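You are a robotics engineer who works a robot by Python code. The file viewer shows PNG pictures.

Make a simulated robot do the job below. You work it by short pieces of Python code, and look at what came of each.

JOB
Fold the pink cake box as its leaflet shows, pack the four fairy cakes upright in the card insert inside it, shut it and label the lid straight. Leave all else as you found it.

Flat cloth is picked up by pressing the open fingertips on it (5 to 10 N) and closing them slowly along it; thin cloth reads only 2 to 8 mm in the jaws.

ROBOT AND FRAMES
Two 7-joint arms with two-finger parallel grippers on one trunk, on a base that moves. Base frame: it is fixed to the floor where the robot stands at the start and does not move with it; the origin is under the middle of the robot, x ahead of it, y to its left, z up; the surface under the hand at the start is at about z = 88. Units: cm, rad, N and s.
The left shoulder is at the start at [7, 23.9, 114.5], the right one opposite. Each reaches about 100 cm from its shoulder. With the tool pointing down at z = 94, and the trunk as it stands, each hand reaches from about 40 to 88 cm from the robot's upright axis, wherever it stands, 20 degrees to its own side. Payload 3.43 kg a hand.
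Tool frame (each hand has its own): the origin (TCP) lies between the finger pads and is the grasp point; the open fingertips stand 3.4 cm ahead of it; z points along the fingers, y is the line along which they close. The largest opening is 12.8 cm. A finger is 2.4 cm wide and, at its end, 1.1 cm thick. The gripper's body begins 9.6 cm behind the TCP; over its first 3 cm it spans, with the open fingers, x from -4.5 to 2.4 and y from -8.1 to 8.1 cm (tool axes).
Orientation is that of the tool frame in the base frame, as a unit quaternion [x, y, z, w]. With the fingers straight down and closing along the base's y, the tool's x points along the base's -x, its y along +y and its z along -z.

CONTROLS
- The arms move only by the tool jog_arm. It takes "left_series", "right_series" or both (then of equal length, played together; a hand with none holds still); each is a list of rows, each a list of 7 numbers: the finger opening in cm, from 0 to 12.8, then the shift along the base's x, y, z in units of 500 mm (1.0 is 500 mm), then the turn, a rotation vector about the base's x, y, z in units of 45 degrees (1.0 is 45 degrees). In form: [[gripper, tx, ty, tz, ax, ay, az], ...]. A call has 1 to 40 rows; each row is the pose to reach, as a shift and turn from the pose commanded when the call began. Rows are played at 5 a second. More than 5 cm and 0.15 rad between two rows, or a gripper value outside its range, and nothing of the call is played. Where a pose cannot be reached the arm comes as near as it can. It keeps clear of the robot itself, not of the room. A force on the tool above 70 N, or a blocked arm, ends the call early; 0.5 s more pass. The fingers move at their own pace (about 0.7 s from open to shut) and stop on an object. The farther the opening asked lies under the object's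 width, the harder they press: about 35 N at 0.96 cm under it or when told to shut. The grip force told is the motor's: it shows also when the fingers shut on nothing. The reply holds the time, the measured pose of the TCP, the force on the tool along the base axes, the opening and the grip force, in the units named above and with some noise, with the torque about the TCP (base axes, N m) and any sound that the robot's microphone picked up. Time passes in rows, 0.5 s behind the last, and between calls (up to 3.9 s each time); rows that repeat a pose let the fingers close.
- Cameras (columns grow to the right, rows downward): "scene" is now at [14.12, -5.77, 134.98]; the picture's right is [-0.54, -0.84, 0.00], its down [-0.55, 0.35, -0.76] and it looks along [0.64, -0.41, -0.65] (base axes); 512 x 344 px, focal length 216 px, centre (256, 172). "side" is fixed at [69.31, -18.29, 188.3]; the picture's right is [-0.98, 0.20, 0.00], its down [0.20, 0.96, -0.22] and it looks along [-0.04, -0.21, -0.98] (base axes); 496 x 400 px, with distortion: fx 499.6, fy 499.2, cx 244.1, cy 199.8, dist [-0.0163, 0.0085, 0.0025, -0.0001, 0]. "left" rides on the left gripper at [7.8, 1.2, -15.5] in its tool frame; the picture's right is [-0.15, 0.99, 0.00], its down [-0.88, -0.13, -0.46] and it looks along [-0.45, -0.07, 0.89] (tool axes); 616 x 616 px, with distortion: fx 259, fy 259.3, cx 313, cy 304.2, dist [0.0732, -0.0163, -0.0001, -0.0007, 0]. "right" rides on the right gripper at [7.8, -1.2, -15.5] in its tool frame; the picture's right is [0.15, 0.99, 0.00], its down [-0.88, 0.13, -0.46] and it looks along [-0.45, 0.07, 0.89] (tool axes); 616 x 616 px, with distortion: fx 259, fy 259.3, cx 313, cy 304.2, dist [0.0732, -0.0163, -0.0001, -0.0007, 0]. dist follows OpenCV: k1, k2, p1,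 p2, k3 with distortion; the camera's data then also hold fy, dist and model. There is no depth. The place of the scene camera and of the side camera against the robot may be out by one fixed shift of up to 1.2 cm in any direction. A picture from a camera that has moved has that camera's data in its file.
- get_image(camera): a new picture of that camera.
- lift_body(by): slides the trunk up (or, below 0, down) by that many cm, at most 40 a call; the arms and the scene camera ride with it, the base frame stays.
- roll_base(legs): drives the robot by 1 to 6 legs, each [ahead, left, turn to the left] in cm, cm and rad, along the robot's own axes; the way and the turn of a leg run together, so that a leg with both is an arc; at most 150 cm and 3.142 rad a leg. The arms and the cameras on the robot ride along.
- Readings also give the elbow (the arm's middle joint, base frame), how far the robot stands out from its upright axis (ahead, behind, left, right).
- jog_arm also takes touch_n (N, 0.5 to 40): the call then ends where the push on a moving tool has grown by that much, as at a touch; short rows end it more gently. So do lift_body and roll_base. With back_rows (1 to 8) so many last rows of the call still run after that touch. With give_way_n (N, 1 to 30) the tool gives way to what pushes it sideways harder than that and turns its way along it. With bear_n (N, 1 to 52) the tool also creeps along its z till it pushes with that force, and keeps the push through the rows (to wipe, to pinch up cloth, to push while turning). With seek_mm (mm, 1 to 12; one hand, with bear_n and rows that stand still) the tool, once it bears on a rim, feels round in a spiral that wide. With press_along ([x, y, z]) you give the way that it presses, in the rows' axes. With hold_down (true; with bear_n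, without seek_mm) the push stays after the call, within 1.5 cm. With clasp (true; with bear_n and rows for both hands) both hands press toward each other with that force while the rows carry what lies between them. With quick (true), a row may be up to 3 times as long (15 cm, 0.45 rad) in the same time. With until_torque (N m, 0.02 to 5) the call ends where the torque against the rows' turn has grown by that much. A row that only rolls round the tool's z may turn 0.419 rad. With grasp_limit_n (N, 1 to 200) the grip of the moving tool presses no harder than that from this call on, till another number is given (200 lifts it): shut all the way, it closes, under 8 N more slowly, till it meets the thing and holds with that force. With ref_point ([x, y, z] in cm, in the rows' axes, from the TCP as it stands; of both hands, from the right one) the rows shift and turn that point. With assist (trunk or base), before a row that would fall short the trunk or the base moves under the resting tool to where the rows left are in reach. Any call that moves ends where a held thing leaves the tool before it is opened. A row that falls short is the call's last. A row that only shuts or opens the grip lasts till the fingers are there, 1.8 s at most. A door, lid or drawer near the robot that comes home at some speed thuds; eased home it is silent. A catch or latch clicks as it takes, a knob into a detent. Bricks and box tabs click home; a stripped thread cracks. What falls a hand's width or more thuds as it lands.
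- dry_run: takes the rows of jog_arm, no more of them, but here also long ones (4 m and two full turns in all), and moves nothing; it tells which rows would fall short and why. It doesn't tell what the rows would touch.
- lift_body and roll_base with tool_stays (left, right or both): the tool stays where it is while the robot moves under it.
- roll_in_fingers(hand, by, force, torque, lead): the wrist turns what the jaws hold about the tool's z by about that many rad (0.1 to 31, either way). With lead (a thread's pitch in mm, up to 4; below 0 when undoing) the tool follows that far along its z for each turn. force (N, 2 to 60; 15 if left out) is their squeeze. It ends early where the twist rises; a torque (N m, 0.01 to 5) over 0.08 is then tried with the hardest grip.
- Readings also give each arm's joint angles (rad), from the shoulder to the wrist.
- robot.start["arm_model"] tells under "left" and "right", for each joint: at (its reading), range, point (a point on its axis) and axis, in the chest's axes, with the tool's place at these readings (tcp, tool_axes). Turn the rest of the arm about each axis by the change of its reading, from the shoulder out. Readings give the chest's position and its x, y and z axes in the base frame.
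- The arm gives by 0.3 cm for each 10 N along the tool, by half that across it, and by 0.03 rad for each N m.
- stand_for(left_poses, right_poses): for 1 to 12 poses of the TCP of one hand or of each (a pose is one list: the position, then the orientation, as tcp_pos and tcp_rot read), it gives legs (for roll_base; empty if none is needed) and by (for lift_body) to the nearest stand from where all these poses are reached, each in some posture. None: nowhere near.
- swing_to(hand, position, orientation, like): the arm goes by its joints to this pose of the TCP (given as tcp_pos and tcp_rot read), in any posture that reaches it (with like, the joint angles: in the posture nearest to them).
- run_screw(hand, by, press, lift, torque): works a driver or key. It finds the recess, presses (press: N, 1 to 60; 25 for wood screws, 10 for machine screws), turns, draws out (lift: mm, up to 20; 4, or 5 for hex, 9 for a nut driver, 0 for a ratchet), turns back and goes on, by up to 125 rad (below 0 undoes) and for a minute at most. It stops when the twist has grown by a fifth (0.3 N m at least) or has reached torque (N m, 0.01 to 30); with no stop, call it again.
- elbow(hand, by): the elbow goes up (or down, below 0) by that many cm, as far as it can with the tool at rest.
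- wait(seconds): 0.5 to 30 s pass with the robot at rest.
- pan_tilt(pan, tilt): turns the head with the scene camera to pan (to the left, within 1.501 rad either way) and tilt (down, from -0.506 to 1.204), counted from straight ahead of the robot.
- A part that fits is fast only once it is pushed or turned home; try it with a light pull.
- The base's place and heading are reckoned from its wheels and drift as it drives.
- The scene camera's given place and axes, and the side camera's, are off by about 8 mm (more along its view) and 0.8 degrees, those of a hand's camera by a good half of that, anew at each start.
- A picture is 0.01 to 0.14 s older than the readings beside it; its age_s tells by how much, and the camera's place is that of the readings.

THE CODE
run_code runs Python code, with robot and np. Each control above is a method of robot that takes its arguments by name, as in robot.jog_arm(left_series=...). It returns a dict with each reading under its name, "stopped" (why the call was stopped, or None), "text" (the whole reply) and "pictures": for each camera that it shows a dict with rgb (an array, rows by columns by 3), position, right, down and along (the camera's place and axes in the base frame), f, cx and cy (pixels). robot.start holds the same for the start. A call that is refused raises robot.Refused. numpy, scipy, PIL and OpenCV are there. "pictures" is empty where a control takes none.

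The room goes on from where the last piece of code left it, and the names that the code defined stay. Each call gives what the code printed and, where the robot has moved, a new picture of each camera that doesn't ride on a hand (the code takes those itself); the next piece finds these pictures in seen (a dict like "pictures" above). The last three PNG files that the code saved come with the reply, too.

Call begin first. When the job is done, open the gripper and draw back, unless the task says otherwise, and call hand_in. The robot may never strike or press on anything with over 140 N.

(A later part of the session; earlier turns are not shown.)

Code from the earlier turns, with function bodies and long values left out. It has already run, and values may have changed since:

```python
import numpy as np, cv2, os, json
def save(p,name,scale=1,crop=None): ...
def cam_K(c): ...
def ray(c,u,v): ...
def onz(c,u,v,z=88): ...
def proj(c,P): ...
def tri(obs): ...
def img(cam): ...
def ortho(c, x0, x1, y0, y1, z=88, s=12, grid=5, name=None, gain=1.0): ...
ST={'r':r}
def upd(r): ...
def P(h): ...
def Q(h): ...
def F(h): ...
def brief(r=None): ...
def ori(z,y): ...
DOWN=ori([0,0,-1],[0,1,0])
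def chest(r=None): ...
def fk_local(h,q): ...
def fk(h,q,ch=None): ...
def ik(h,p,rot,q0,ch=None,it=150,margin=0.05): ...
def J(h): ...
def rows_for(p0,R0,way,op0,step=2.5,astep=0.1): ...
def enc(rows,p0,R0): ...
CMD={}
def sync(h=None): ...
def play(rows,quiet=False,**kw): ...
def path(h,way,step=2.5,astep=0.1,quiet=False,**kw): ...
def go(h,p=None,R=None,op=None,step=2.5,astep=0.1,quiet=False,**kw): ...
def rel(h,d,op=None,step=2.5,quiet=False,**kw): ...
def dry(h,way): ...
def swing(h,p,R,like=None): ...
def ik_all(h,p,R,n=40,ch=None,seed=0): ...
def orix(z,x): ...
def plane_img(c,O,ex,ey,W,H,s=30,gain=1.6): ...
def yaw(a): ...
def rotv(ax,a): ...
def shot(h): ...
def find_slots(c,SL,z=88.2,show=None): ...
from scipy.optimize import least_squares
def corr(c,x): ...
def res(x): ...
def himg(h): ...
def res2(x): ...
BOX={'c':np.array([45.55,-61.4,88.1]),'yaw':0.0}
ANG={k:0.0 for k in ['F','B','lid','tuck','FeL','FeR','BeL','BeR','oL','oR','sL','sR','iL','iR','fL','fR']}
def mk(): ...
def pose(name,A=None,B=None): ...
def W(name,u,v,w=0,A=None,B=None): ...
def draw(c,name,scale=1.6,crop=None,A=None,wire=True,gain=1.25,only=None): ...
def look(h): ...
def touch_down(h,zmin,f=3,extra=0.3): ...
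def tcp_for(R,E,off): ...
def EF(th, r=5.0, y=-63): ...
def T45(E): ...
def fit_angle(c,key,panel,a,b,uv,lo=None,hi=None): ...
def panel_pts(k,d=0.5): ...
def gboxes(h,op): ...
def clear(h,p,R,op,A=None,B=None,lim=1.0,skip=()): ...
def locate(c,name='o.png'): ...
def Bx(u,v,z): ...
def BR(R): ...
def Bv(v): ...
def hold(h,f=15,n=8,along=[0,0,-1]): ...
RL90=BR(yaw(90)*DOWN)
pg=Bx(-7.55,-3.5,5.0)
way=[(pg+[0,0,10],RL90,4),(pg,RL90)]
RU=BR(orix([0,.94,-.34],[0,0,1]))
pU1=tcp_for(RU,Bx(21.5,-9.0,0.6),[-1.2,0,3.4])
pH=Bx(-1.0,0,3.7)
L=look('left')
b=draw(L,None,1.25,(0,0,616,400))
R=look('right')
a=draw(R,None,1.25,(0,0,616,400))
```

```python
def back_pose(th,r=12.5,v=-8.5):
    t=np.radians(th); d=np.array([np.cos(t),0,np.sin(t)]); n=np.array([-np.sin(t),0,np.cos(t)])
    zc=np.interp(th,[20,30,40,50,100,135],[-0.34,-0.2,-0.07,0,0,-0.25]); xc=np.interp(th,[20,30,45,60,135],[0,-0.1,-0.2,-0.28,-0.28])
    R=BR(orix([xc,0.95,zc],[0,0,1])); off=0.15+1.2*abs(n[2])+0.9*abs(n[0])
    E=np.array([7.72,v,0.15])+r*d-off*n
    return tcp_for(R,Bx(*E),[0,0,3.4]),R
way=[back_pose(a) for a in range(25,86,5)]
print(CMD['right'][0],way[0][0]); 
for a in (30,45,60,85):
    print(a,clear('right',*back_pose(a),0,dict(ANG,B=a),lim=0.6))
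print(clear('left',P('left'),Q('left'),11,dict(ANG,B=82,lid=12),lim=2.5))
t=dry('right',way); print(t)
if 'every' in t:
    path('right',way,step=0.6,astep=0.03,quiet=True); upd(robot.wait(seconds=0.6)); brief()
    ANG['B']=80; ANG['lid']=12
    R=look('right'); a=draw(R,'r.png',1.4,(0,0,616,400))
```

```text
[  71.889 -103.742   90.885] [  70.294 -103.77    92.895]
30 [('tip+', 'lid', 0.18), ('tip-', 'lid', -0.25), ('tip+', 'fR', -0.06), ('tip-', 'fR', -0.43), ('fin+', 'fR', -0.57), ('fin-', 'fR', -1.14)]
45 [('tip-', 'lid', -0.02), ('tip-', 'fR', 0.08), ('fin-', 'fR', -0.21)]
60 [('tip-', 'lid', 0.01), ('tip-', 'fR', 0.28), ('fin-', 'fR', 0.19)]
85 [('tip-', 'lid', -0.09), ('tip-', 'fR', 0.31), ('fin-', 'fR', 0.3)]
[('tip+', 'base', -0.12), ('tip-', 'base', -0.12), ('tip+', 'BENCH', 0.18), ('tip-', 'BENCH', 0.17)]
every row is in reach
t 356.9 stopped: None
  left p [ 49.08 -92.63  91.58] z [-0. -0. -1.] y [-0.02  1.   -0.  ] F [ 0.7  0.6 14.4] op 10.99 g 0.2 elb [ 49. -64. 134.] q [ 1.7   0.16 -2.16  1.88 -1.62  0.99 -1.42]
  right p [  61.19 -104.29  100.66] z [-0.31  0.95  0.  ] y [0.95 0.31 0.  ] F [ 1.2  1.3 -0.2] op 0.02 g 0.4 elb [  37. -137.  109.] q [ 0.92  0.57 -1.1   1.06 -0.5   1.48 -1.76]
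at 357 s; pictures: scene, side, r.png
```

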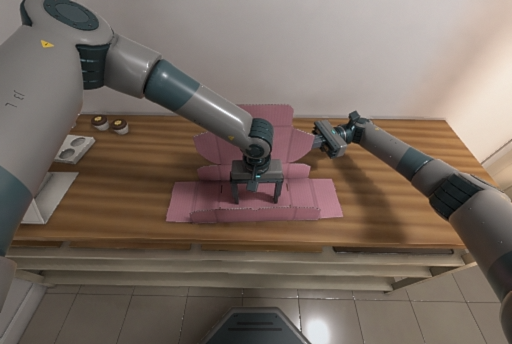

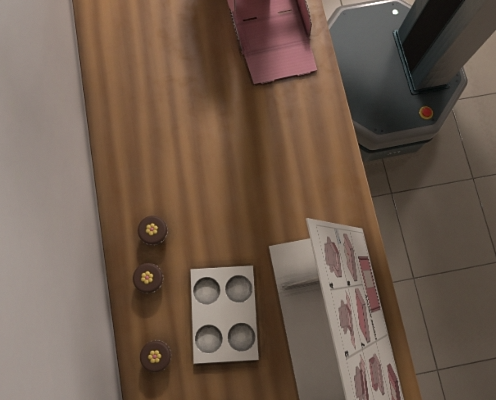

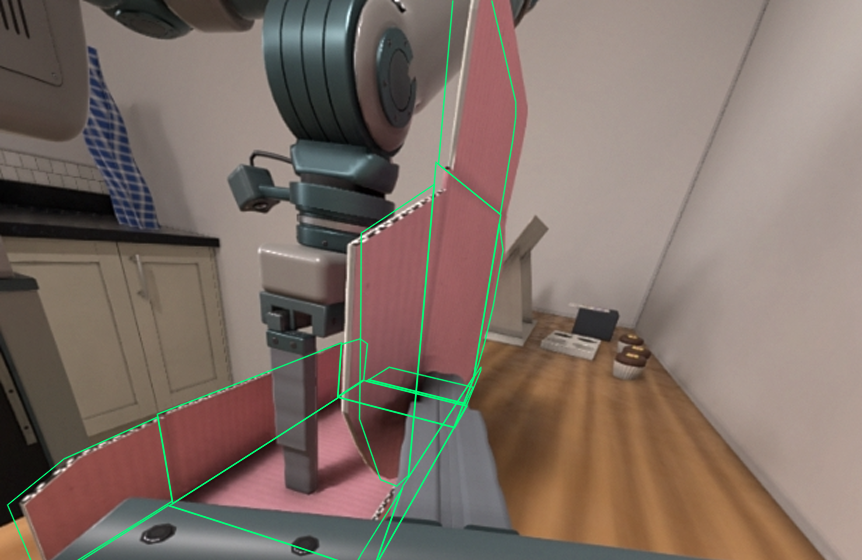

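```python
path('right',[back_pose(a) for a in range(80,39,-5)],step=0.8,astep=0.04,quiet=True)
sync('left'); path('left',[(P('left')+[0,0,2],None),(Bx(-2,4,15),None),(Bx(-2,8,16),BR(yaw(90)*DOWN),4.5)],quiet=True)
L=look('left'); locate(L); ANG['B']=50; ANG['lid']=0; b=draw(L,None,1.25,(0,0,616,400))
R=look('right'); a=draw(R,None,1.25,(0,0,616,400)); save(np.hstack([a,b]),'r.png'); brief()
```

```text
2 slots {'c': array([ 52.296, -93.619,  88.15 ]), 'yaw': -13.582052038597878}
t 368.0 stopped: None
  left p [ 47.74 -84.62 103.59] z [-0.  0. -1.] y [-1.   -0.03 -0.  ] F [0.4 1.1 0. ] op 4.57 g 0.0 elb [ 45. -56. 145.] q [ 1.99  0.35 -2.18  2.11 -1.44  1.    0.06]
  right p [  69.5  -103.98   95.04] z [-0.2   0.98 -0.07] y [ 0.98  0.2  -0.  ] F [ 0.4  0.4 -0.7] op 0.02 g 0.5 elb [  42. -127.  110.] q [ 1.03  0.32 -1.16  0.46 -0.52  1.64 -1.94]
at 368 s; pictures: scene, side, r.png
```

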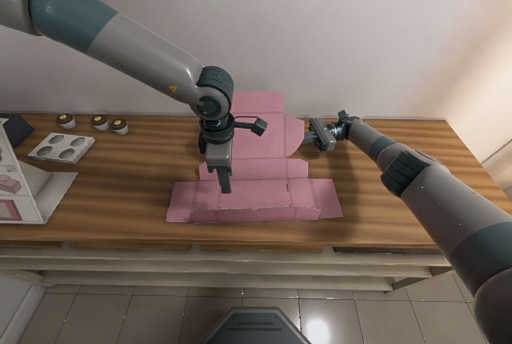

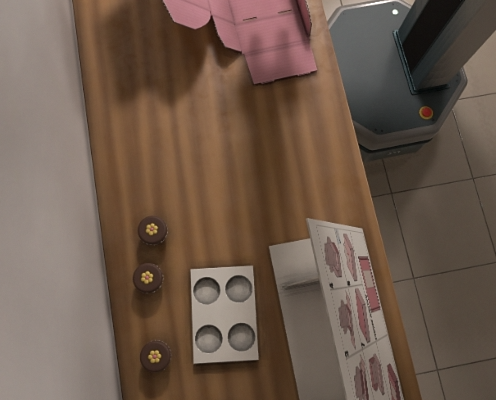

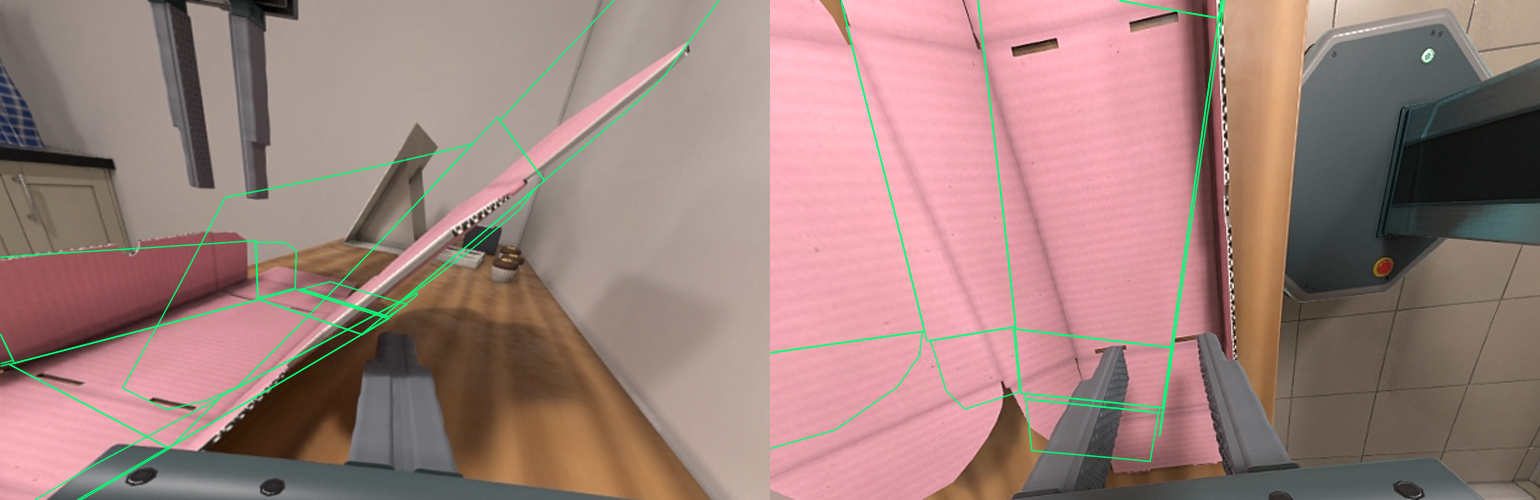

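```python
def fit(corrs,keys=(),pose_=True,verbose=True):
    def setx(x):
        B=dict(BOX); A=dict(ANG); i=0
        if pose_: B['c']=np.r_[x[0],x[1],BOX['c'][2]]; B['yaw']=x[2]; i=3
        for k in keys: A[k]=x[i]; i+=1
        return A,B
    x0=np.array(([BOX['c'][0],BOX['c'][1],BOX['yaw']] if pose_ else [])+[ANG[k] for k in keys],float)
    def f(x):
        A,B=setx(x); out=[]
        for c,pan,uv,px in corrs:
            p=W(pan,uv[0],uv[1],uv[2] if len(uv)>2 else 0,A,B); out+=list(np.cross(p-np.array(c['position']),ray(c,*px)))
        return np.r_[out,(x-x0)*0.002]
    s=least_squares(f,x0); A,B=setx(s.x); ANG.update(A); BOX.update(B)
    if verbose: print(np.round(s.x,2),'rms',round(float(np.sqrt(np.mean(s.fun**2))),3))
BOX.update(c=np.array([50.0,-92.6,88.15]),yaw=1.8)
px=lambda u,v,ox=0,s=1.25:((u-ox)/s,v/s)
fit([(L,'base',(4.07,-11,.1),px(1035,47,770)),(L,'base',(-4.07,-11,.1),px(1154,21,770)),(L,'base',(4.07,11,.1),px(1110,349,770)),(L,'base',(7.8,11.4,.1),px(1078,358,770))])
def locate(c):
    SLm=np.array([[4.07,11.0],[-4.07,11.0],[4.07,-11.0],[-4.07,-11.0]])
    Rz=yaw(BOX['yaw']).as_matrix()[:2,:2]; obs=find_slots(c,SLm@Rz.T+BOX['c'][:2])
    ks=[k for k,_,_ in obs]
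    if len(obs)<3 and not (len(obs)==2 and ks[0]<2<=ks[1]): print('too few slots',ks); return
    old=dict(BOX); fit([(c,'base',(*SLm[k],0.05),uv) for k,uv,_ in obs])
    if abs(BOX['yaw']-old['yaw'])>4: print('rejected'); BOX.update(old)
RH=BR(orix([0,-.9,-.43],[0,0,1]))
pH=tcp_for(RH,Bx(-2.3,8.6,0.3),[-1.2,0,3.4])
path('left',[(pH+[0,0,9],RH,4.5),(pH+[0,0,0.7],RH)],quiet=True)
hold('left',22); brief()
for a in (100,120,135): print(a,clear('right',*back_pose(a),0,dict(ANG,B=a-4,lid=10),lim=0.6),clear('left',P('left'),Q('left'),4.5,dict(ANG,B=a-4,lid=10),lim=0.6))
print(dry('right',[back_pose(a) for a in range(45,136,10)]))
L=look('left'); draw(L,'l.png',1.3,(0,0,616,400))
```

```text
[ 49.91 -92.2    2.16] rms 0.046
hold [ 47.17 -81.22  90.84] [-0.3  0.4 22.1] []
t 374.1 stopped: None
  left p [ 47.17 -81.22  90.84] z [ 0.03 -0.91 -0.41] y [-1.   -0.03  0.  ] F [-0.3  0.4 22.1] op 4.57 g 0.1 elb [ 28. -35. 114.] q [ 0.93  0.98 -1.58  1.9  -0.74  0.46 -1.57]
  right p [  69.24 -104.     95.22] z [-0.2   0.98 -0.07] y [0.98 0.2  0.  ] F [-0.5  0.4 -0.1] op 0.02 g 1.0 elb [  43. -127.  110.] q [ 1.03  0.32 -1.16  0.45 -0.52  1.64 -1.94]
  ! left joints allow a turn about the tool's z of: [1.745, -5.934]
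100 [('tip-', 'lid', -0.11), ('tip-', 'fR', 0.24), ('fin-', 'fR', 0.2)] [('tip+', 'base', 0.06), ('tip-', 'base', 0.05), ('tip+', 'BENCH', 0.36), ('tip-', 'BENCH', 0.35)]
120 [('tip-', 'lid', 0.04), ('tip-', 'fR', 0.36)] [('tip+', 'base', 0.06), ('tip-', 'base', 0.05), ('tip+', 'BENCH', 0.36), ('tip-', 'BENCH', 0.35)]
135 [('tip-', 'lid', 0.09), ('tip-', 'fR', 0.49)] [('tip+', 'base', 0.06), ('tip-', 'base', 0.05), ('tip+', 'BENCH', 0.36), ('tip-', 'BENCH', 0.35)]
every row is in reach
at 375 s; pictures: scene, side, l.png
```

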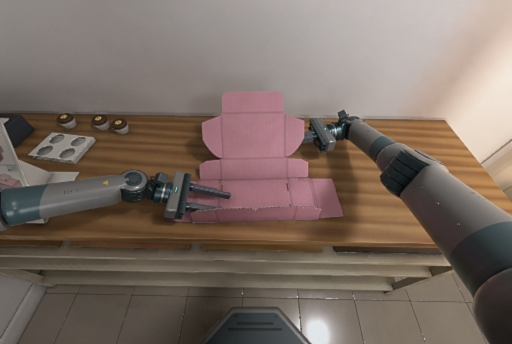

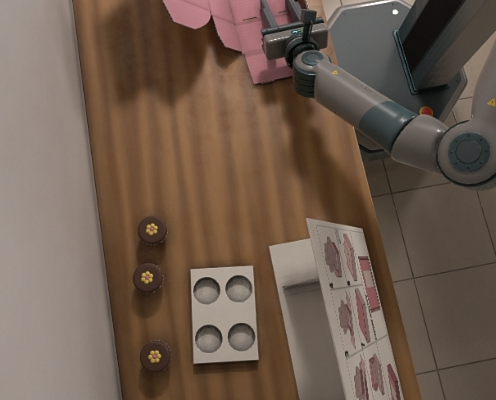

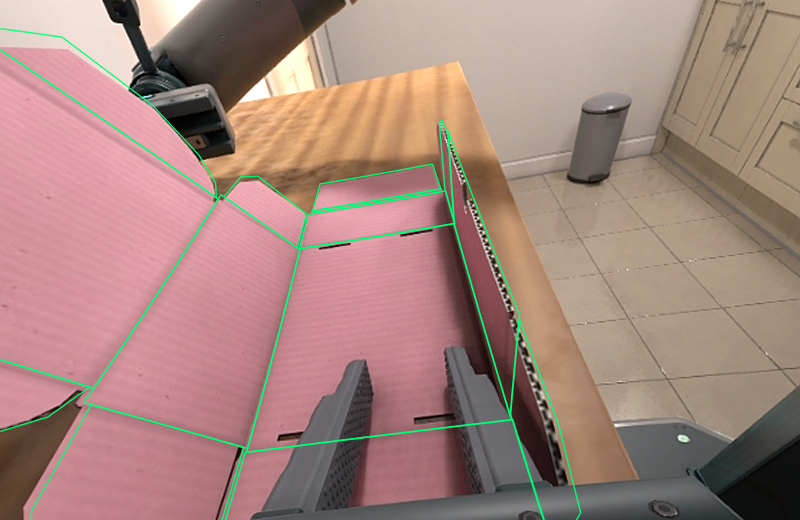

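```python
path('right',[back_pose(a,v=-7.5) for a in list(range(45,126,5))+[128]],step=0.6,astep=0.03,quiet=True); upd(robot.wait(seconds=1)); print(F('right'),F('left'))
ANG.update(B=124,lid=10); L=look('left'); a=draw(L,None,1.25,(0,0,616,400))
path('right',[back_pose(a,v=-7.5) for a in range(120,69,-10)],step=0.8,astep=0.04,quiet=True); upd(robot.wait(seconds=1)); brief()
ANG.update(B=88,lid=0); L=look('left'); b=draw(L,None,1.25,(0,0,616,400)); save(np.hstack([a,b]),'l.png')
```

```text
[1.4 1.1 0.1] [-0.9  0.1 21.4]
t 390.0 stopped: None
  left p [ 47.18 -81.23  90.84] z [ 0.03 -0.91 -0.41] y [-1.   -0.04  0.  ] F [-0.2 -0.7 22.5] op 4.57 g 0.0 elb [ 28. -35. 114.] q [ 0.93  0.98 -1.58  1.91 -0.75  0.46 -1.56]
  right p [  64.63 -102.63   99.32] z [-0.32  0.95  0.  ] y [0.95 0.32 0.  ] F [-1.2 -0.4  0.7] op 0.02 g 0.4 elb [  40. -132.  109.] q [ 0.98  0.44 -1.11  0.81 -0.52  1.59 -1.81]
at 391 s; pictures: scene, side, l.png
```

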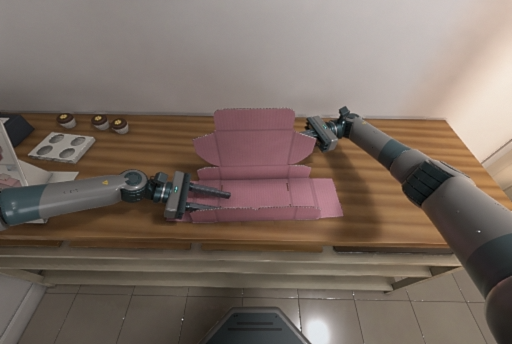

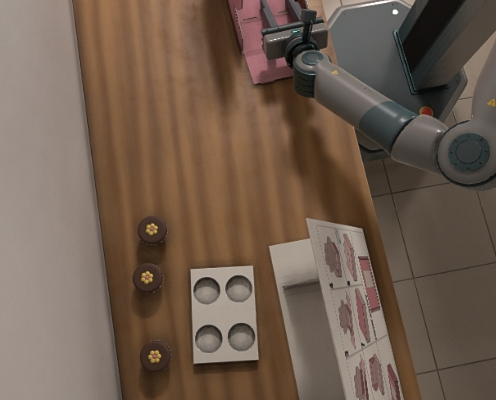

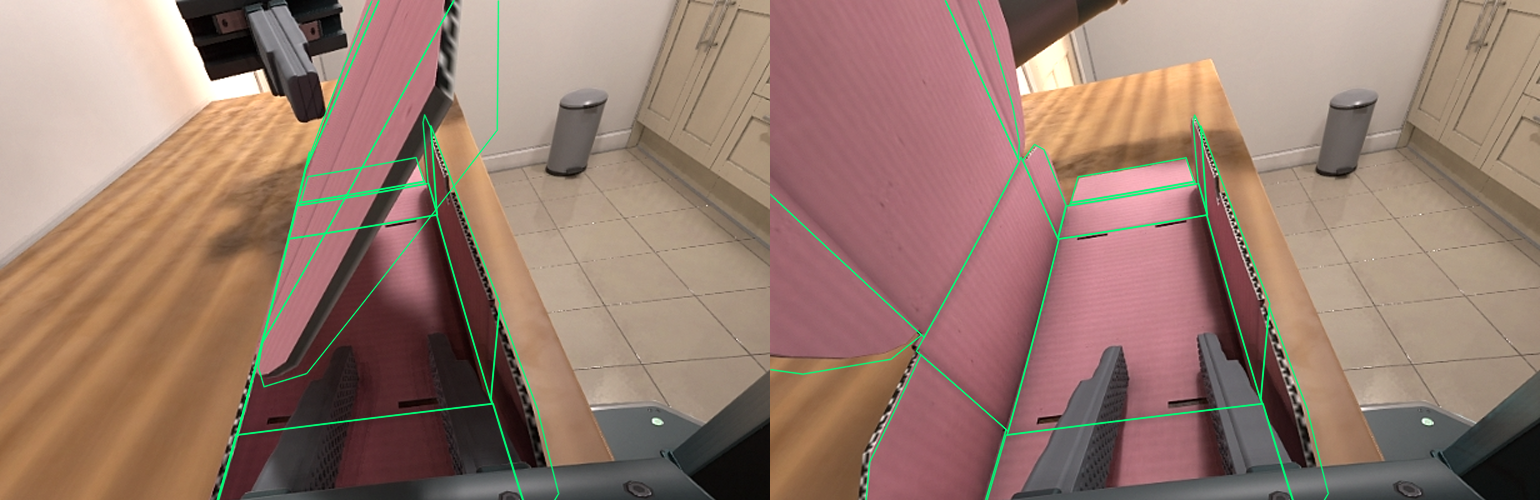

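```python
ANG.update(B=87.5,lid=1,F=92)
def tipc(op=0):
    o=op/2+0.95
    return np.array([[x,y,3.35] for x in (-1.15,1.15) for y in (-o,o)])
def contact(R,pt,m,op=0,soft=0.25):
    C=R.apply(tipc(op)); d=C@np.array(m); w=np.exp(-(d-d.min())/soft); w/=w.sum(); c=w@C
    return np.array(pt)-c+np.array(m)*(c@np.array(m)-d.min())
def push_pose(key,ang,uv,R,A=None,gap=0,op=0):
    A=dict(A or ANG); A[key]=ang; Rk,t=pose(key,A); m=-Rk[:,2]
    return contact(R,W(key,*uv,-0.15-gap,A),m,op),R
def check(h,key,angs,f,op=0,lim=0.6,A=None):
    for a in angs:
        B=dict(A or ANG); B[key]=a; print(key,a,clear(h,*f(a),op,B,lim=lim))
REb=BR(orix([-0.12,.87,-.5],[0,0,1])); REf=BR(orix([0.12,.87,-.5],[0,0,1]))
fb=lambda a,g=0:push_pose('BeR',a,(11.3,-16.2),REb,gap=g)
ff=lambda a,g=0:push_pose('FeR',a,(-11.3,-16.2),REf,gap=g)
check('right','BeR',(0,30,60,90,128),fb); check('right','FeR',(0,30,60,90,128),ff)
way=[(fb(0,2.5)[0]+[0,-2,3],REb),fb(0,1.2)]+[fb(a) for a in range(0,130,16)]
print(dry('right',way))
```

```text
BeR 0 [('tip-', 'BeR', -0.13)]
BeR 30 [('tip-', 'BeR', -0.06)]
BeR 60 [('tip+', 'BeR', 0.35), ('tip-', 'BeR', 0.03)]
BeR 90 [('tip+', 'BeR', -0.04), ('tip-', 'BeR', 0.11)]
BeR 128 [('tip+', 'BeR', -0.09)]
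FeR 0 [('tip+', 'FeR', -0.11)]
FeR 30 [('tip+', 'FeR', 0.0)]
FeR 60 [('tip+', 'FeR', 0.02), ('tip-', 'FeR', 0.35)]
FeR 90 [('tip+', 'FeR', 0.09), ('tip-', 'FeR', -0.06)]
FeR 128 [('tip-', 'FeR', -0.1)]
every row is in reach
at 391 s; pictures: scene, side
```

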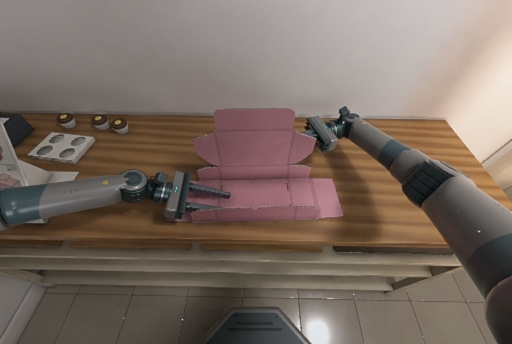

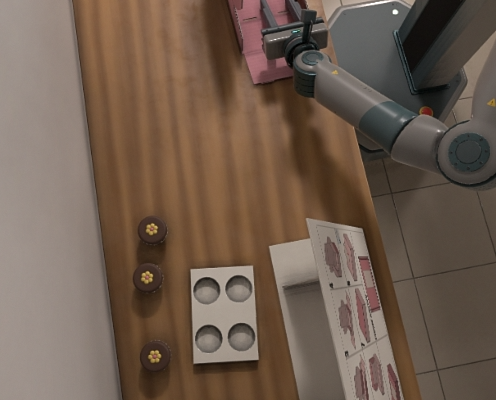

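```python
path('right',[(CMD['right'][0]+[0,-11,0],None),(fb(0,2.5)[0]+[0,-2,2],REb),fb(0,1.2)],quiet=True)
path('right',[fb(a) for a in list(range(0,121,8))+[126]],step=0.6,quiet=True); upd(robot.wait(seconds=0.8)); print(F('right'),F('left'))
ANG['BeR']=125; R=look('right'); a=draw(R,None,1.25,(0,0,616,400))
path('right',[fb(a) for a in range(120,69,-10)]+[(fb(70)[0]+Bv([0,-3,0.5]),None)],step=0.8,quiet=True); upd(robot.wait(seconds=0.8))
ANG['BeR']=88; R=look('right'); b=draw(R,None,1.25,(0,0,616,400)); save(np.hstack([a,b]),'r.png')
```

```text
[-0.7 -1.8 -0.2] [ 0.2 -0.1 22.1]
at 407 s; pictures: scene, side, r.png
```

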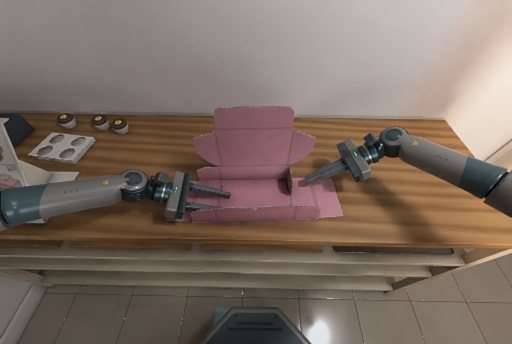

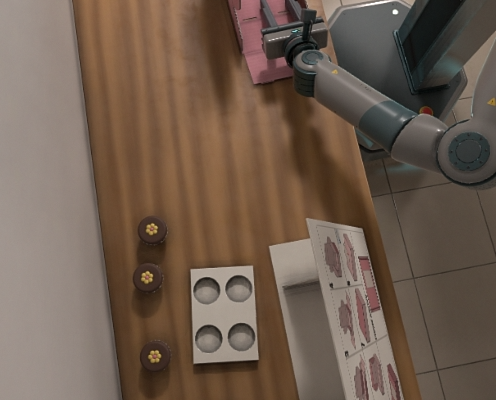

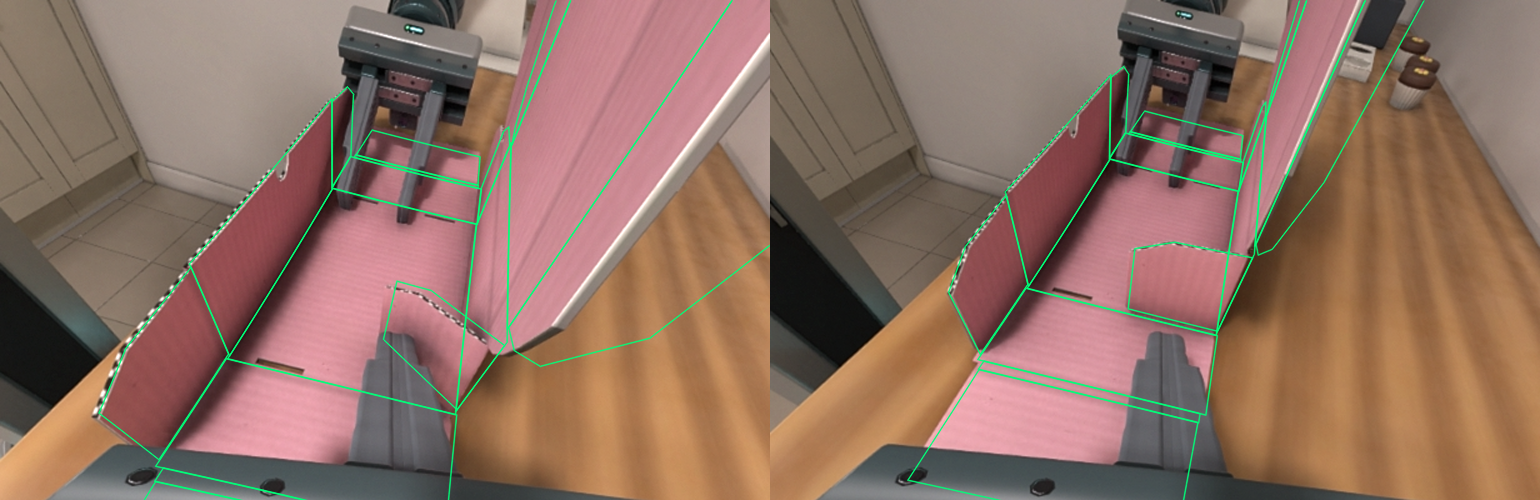

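```python
path('right',[(CMD['right'][0]+Bv([0,-6,4]),None),(ff(0,1.5)[0]+Bv([0,-4.5,4]),REf),ff(0,1.2)],quiet=True)
path('right',[ff(a) for a in list(range(0,121,8))+[125]],step=0.6,quiet=True); upd(robot.wait(seconds=0.8)); print(F('right'),F('left'))
path('right',[ff(a) for a in range(120,69,-10)]+[(ff(70)[0]+Bv([0,-3,0.5]),None)],step=0.8,quiet=True)
path('right',[(Bx(-1,-19,9),BR(orix([0,.6,-.8],[0,0,1])))],quiet=True); brief()
ANG['FeR']=88; R=look('right'); b=draw(R,None,1.25,(0,0,616,400)); L=look('left'); a=draw(L,None,1.25,(0,0,616,400)); save(np.hstack([b,a]),'r.png')
```

```text
[-2.4 -1.7  0.3] [ 0.9  0.4 21.8]
t 423.0 stopped: None
  left p [ 47.19 -81.35  90.73] z [ 0.03 -0.91 -0.41] y [-1.   -0.04  0.  ] F [ 0.  -0.3 21.6] op 4.57 g 0.1 elb [ 28. -35. 114.] q [ 0.93  0.98 -1.58  1.9  -0.74  0.46 -1.57]
  right p [  49.56 -111.28   96.9 ] z [-0.02  0.6  -0.8 ] y [1.   0.03 0.  ] F [ 0.9 -1.2  0.6] op 0.02 g 0.6 elb [  29. -152.  121.] q [ 1.18  1.04 -1.48  2.02 -1.42  0.93 -0.79]
  ! right joints allow a turn about the tool's z of: [3.84, -2.094]
at 424 s; pictures: scene, side, r.png
```

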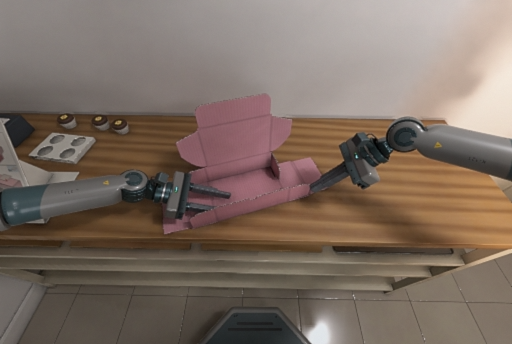

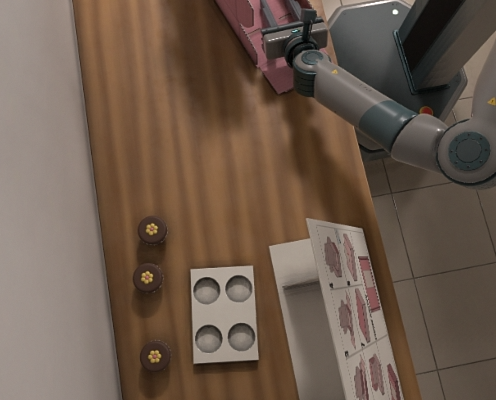

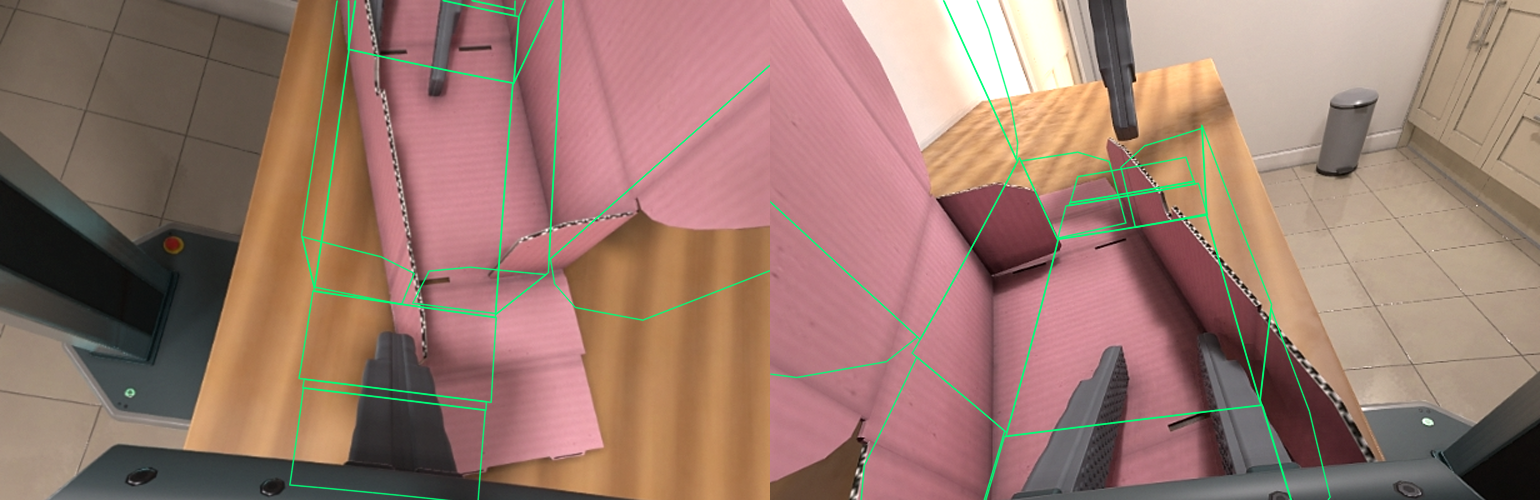

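```python
ANG['FeR']=0
fit([(L,'base',(4.07,-11,.1),px(1030,268,770)),(L,'base',(-4.07,-11,.1),px(1110,244,770)),(R,'base',(4.07,11,.1),px(475,47)),(R,'F',(-14.95,0,0),px(381,80))][:3])
sync()
path('right',[(CMD['right'][0]+[0,-8,8],None)],quiet=True)
path('left',[(P('left')+[0,0,1.5],None),(P('left')+[1.5,0,13],None),(Bx(-4,5,16),BR(yaw(90)*DOWN),4)],quiet=True)
L=look('left'); R=look('right'); b=draw(R,None,1.25,(0,0,616,400)); a=draw(L,None,1.25,(0,0,616,400)); save(np.hstack([b,a]),'r.png')
```

```text
[ 52.72 -89.29  17.92] rms 0.043
at 431 s; pictures: scene, side, r.png
```

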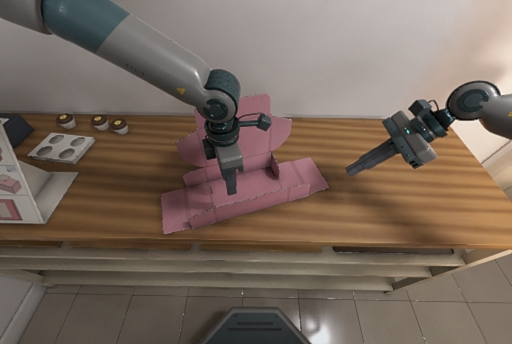

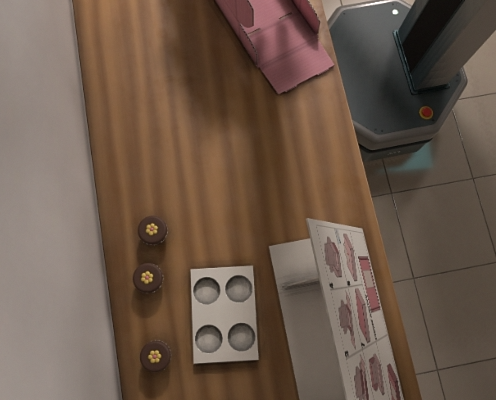

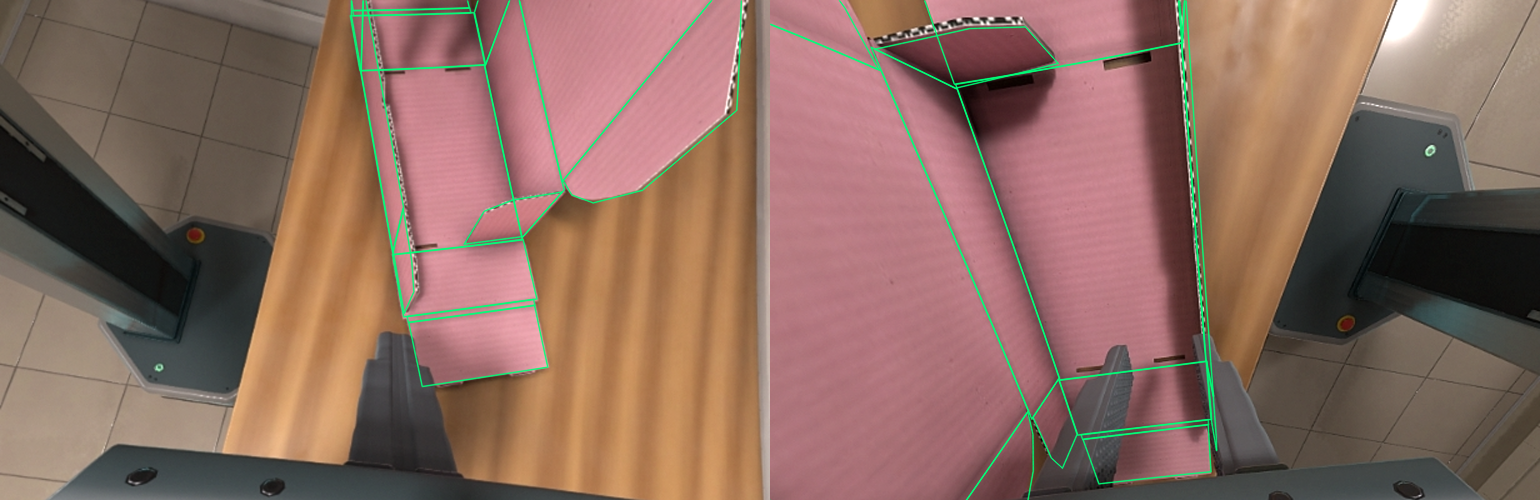

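```python
RL90=BR(yaw(90)*DOWN); pg=Bx(-7.55,-2.5,5.5)
path('left',[(pg+[0,0,9],RL90,4)],quiet=True); go('left',pg,step=1.5,touch_n=5,quiet=True); print(ST['r']['stopped'])
go('left',op=0,quiet=True); upd(robot.wait(seconds=0.8)); print(ST['r']['left_opening'],ST['r']['left_grasp_force'],F('left'))
BOX.update(c=np.array([50,-92,88.15]),yaw=0)
pg=Bx(-7.55,-2.5,5.55)
go('left',pg,yaw(90)*DOWN,step=0.6,astep=0.03,quiet=True)
go('left',Bx(-7.95,-2.5,5.55),rotv([0,1,0],-3)*yaw(90)*DOWN,step=0.6,astep=0.03,quiet=True)
ANG['F']=87.5
REf=BR(orix([0.12,.87,-.5],[0,0,1]))
ff=lambda a,g=0:push_pose('FeR',a,(-10.2,-16.9),REf,gap=g)
check('right','FeR',(0,30,90,128),ff)
path('right',[(ff(0,1.5)[0]+Bv([0,-4.5,4]),REf),ff(0,1.2)],quiet=True); brief()
R=look('right'); b=draw(R,'r.png',1.4,(0,0,616,400))
```

```text
None
0.24 34.8 [ 0.8  0.  -1.1]
FeR 0 [('tip+', 'FeR', -0.15)]
FeR 30 [('tip+', 'FeR', -0.04), ('tip+', 'oR', 0.47), ('tip-', 'oR', 0.48)]
FeR 90 [('tip+', 'FeR', 0.1), ('tip-', 'FeR', -0.04), ('tip+', 'oR', 0.53), ('tip-', 'oR', 0.55)]
FeR 128 [('tip+', 'base', 0.58), ('tip-', 'base', 0.56), ('tip-', 'FeR', 0.02)]
t 444.0 stopped: None
  left p [ 42.01 -94.41  92.73] z [ 0.05  0.02 -1.  ] y [-1.   -0.   -0.05] F [ 0.2 -1.6  5. ] op 0.24 g 34.6 elb [ 48. -70. 138.] q [ 1.81  0.02 -2.25  2.07 -1.73  0.91  0.48]
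  right p [  39.5  -111.95   91.6 ] z [ 0.12  0.86 -0.49] y [ 0.99 -0.13  0.  ] F [-0.2 -0.8 -0.3] op 0.02 g 0.7 elb [  18. -156.  119.] q [ 0.79  1.25 -1.5   2.14 -0.96  0.39 -1.42]
  ! right joints allow a turn about the tool's z of: [5.76, -1.745]
at 444 s; pictures: scene, side, r.png
```

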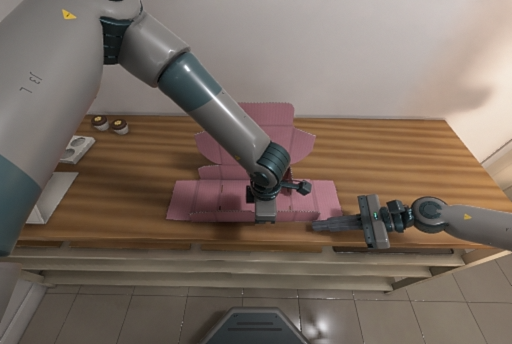

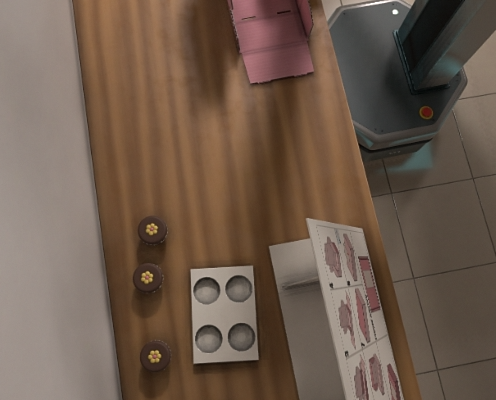

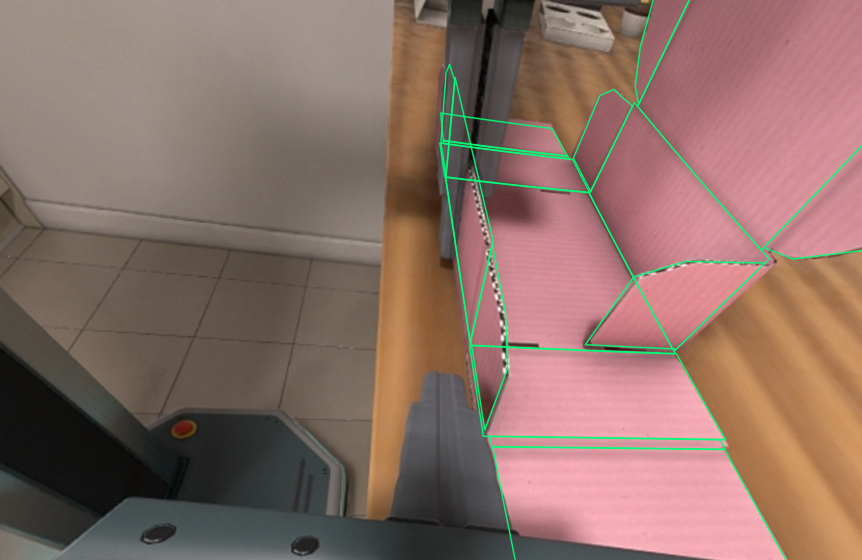

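```python
sync('right')
r=path('right',[ff(0,1.2)]+[ff(a) for a in range(0,33,8)],step=0.4,quiet=True,touch_n=4); print(r['stopped'],F('right'),F('left'))
ANG['FeR']=32
if not r['stopped']:
    path('right',[ff(a) for a in list(range(40,121,8))+[125]],step=0.6,quiet=True); upd(robot.wait(seconds=0.8)); print(F('right'),F('left'))
    path('right',[ff(a) for a in range(120,69,-10)]+[(ff(70)[0]+Bv([0,-3,0.5]),None)],step=0.8,quiet=True); ANG['FeR']=88
R=look('right'); b=draw(R,None,1.25,(0,0,616,400)); L=look('left'); a=draw(L,None,1.25,(0,0,616,400)); save(np.hstack([b,a]),'r.png')
```

```text
None [-1.2 -0.7  1.4] [ 1.1 -0.2  1.5]
[ 0.4 -1.2  0.5] [-0.7 -0.6  4.7]
at 458 s; pictures: scene, side, r.png
```

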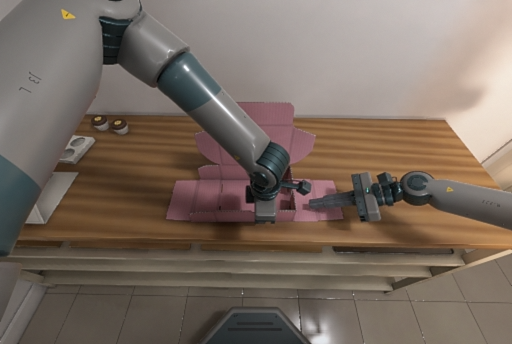

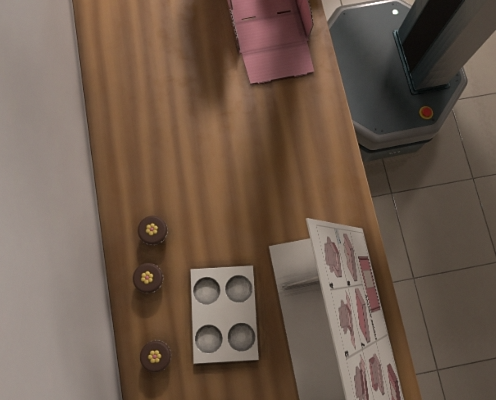

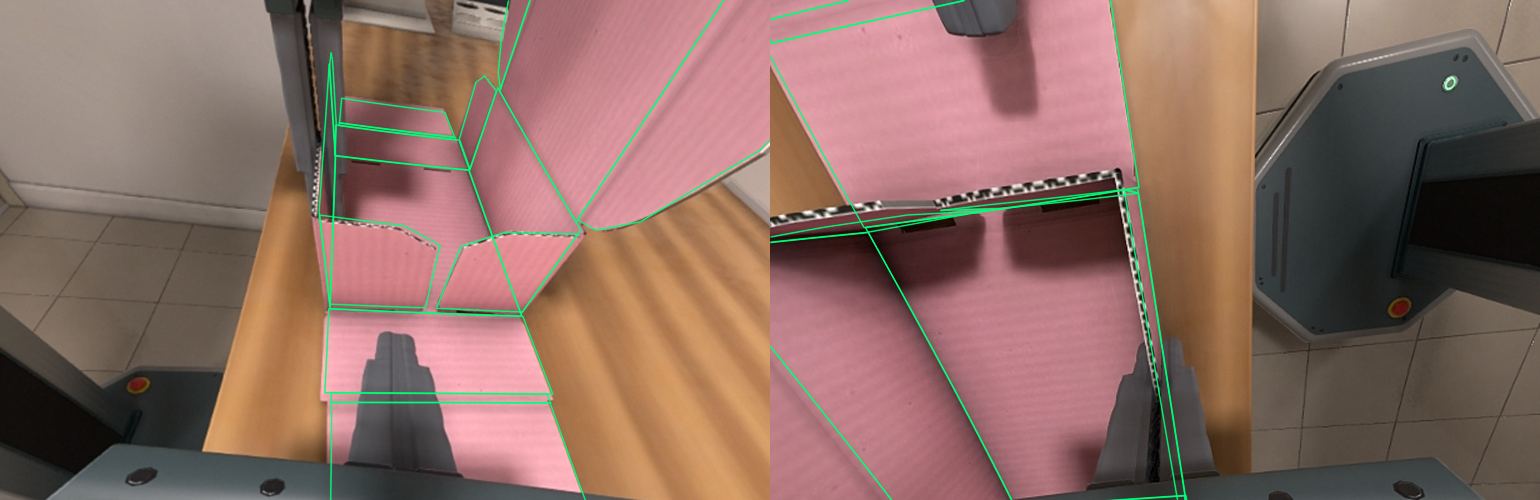

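```python
def settle():
    upd(robot.wait(seconds=0.5)); sync()
go('left',op=3,quiet=True); upd(robot.wait(seconds=0.6)); ANG['F']=91
path('left',[(CMD['left'][0]+[0,0,10],None),(Bx(-4,22,16),BR(orix([0,-.6,-.8],[0,0,1])),0)],quiet=True); settle()
RR90=BR(yaw(-90)*DOWN); pg=Bx(-7.7,2.5,5.5)
path('right',[(CMD['right'][0]+[0,-2,11],None),(pg+[0,0,9],RR90,4)],quiet=True); settle()
R=look('right'); locate(R); draw(R,'r.png',1.3,(0,0,616,400)); brief()
```

```text
too few slots [0, 1]
t 469.3 stopped: None
  left p [ 45.87 -69.56 102.91] z [ 0.   -0.58 -0.81] y [-1. -0. -0.] F [ 0.7 -0.5 -0.1] op 0.01 g 27.6 elb [ 26. -31. 133.] q [ 1.84  1.16 -2.14  2.2  -1.22  0.75 -0.79]
  right p [ 42.63 -89.33 102.44] z [ 0.  0. -1.] y [1. 0. 0.] F [-0.7  0.3 -0.6] op 3.99 g 0.1 elb [  49. -122.  131.] q [ 1.61  0.22 -1.71  2.09 -1.62  1.44  0.3 ]
at 469 s; pictures: scene, side, r.png
```

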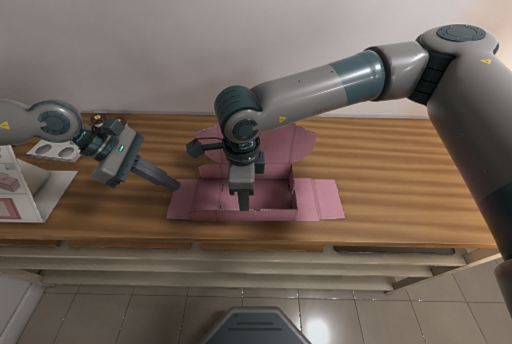

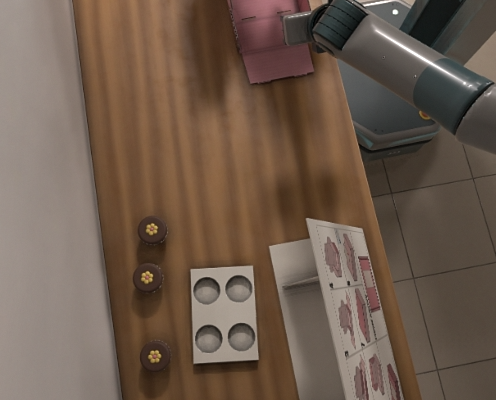

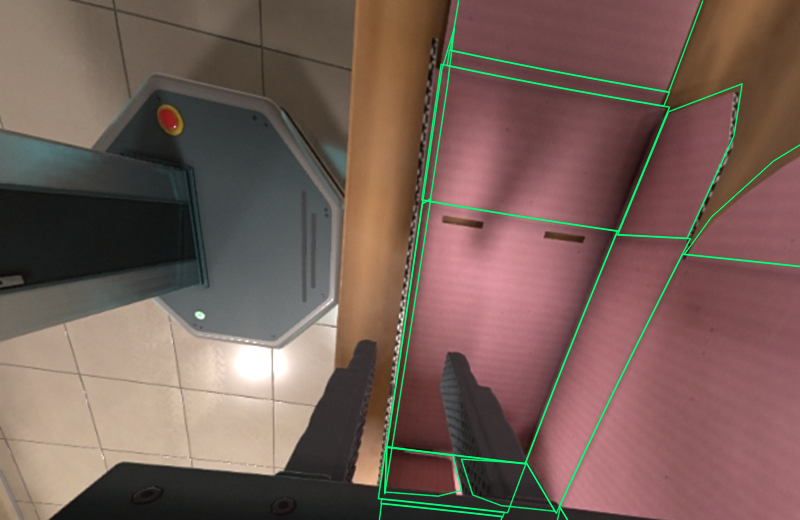

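```python
def locate(c):
    SLm=np.array([[4.07,11.0],[-4.07,11.0],[4.07,-11.0],[-4.07,-11.0]])
    Rz=yaw(BOX['yaw']).as_matrix()[:2,:2]; pr=SLm@Rz.T+BOX['c'][:2]; obs=find_slots(c,pr)
    ks=[k for k,_,_ in obs]
    if not obs: print('no slots'); return
    if len(obs)<3 and not (len(obs)==2 and ks[0]<2<=ks[1]):
        d=np.mean([np.array(p)-pr[k] for k,_,p in obs],0); print('shift only',ks,d)
        if np.abs(d).max()<1: BOX['c']=BOX['c']+np.r_[d,0]
        return
    old=dict(BOX); fit([(c,'base',(*SLm[k],0.05),uv) for k,uv,_ in obs])
    if abs(BOX['yaw']-old['yaw'])>4: print('rejected'); BOX.update(old)
locate(R)
pg=Bx(-7.95,2.0,5.5); Rg=rotv([0,1,0],-3)*RR90
go('right',pg+[0,0,6],Rg,quiet=True); go('right',pg,step=1.5,touch_n=5,quiet=True); print(ST['r']['stopped'])
go('right',op=0,quiet=True,grasp_limit_n=200); upd(robot.wait(seconds=0.8)); rel('right',[0,0,-0.15],quiet=True); print(ST['r']['right_opening'],ST['r']['right_grasp_force'],F('right'))
ANG['F']=87.5
LEf=BR(orix([0.12,-.87,-.5],[0,0,1])); LEb=BR(orix([-0.12,-.87,-.5],[0,0,1]))
ff=lambda a,g=0:push_pose('FeL',a,(-10.2,16.9),LEf,gap=g)
fb=lambda a,g=0:push_pose('BeL',a,(10.2,16.7),LEb,gap=g)
print(dry('left',[(ff(0,1.5)[0]+Bv([0,4.5,4]),LEf),ff(0,1.2),ff(60),ff(125),ff(70),(fb(0,1.5)[0]+Bv([0,5,3]),LEb),fb(0),fb(60),fb(126)]))
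path('left',[(ff(0,1.5)[0]+Bv([0,4.5,4]),LEf),ff(0,1.2)],quiet=True); brief()
r=path('left',[ff(a) for a in range(0,33,8)],step=0.4,quiet=True,touch_n=4); print(r['stopped'],F('right'),F('left'))
ANG['FeL']=32
if not r['stopped']:
    path('left',[ff(a) for a in list(range(40,121,8))+[124]],step=0.6,quiet=True); upd(robot.wait(seconds=0.8)); print(F('right'),F('left'))
    path('left',[ff(a) for a in range(120,69,-10)]+[(ff(70)[0]+Bv([0,3,0.5]),None)],step=0.8,quiet=True); ANG['FeL']=88
R=look('right'); b=draw(R,None,1.25,(0,0,616,400)); L=look('left'); a=draw(L,None,1.25,(0,0,616,400)); save(np.hstack([b,a]),'r.png')
```

```text
shift only [0, 1] [-0.262 -0.411]
None
0.25 34.6 [-0.3 -1.9  3.9]
every row is in reach
t 478.6 stopped: None
  left p [ 39.08 -72.64  92.07] z [ 0.11 -0.86 -0.5 ] y [-0.99 -0.13  0.01] F [ 0.9  0.1 -0.4] op 0.01 g 27.7 elb [ 21. -28. 123.] q [ 1.2   1.25 -1.99  2.17 -0.64  0.28 -1.69]
  right p [ 41.55 -90.6   93.55] z [ 0.05  0.   -1.  ] y [1.   0.   0.05] F [-0.9  0.7  5. ] op 0.25 g 35.0 elb [  48. -123.  124.] q [ 1.47  0.22 -1.84  2.11 -1.86  1.39  0.36]
  ! left joints allow a turn about the tool's z of: [1.571, -5.76]
None [ 0.8 -0.3  4.7] [-1.5  0.6 -0.8]
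[ 0.7 -2.7  5.4] [ 0.6  0.9 -0.6]
at 491 s; pictures: scene, side, r.png
```

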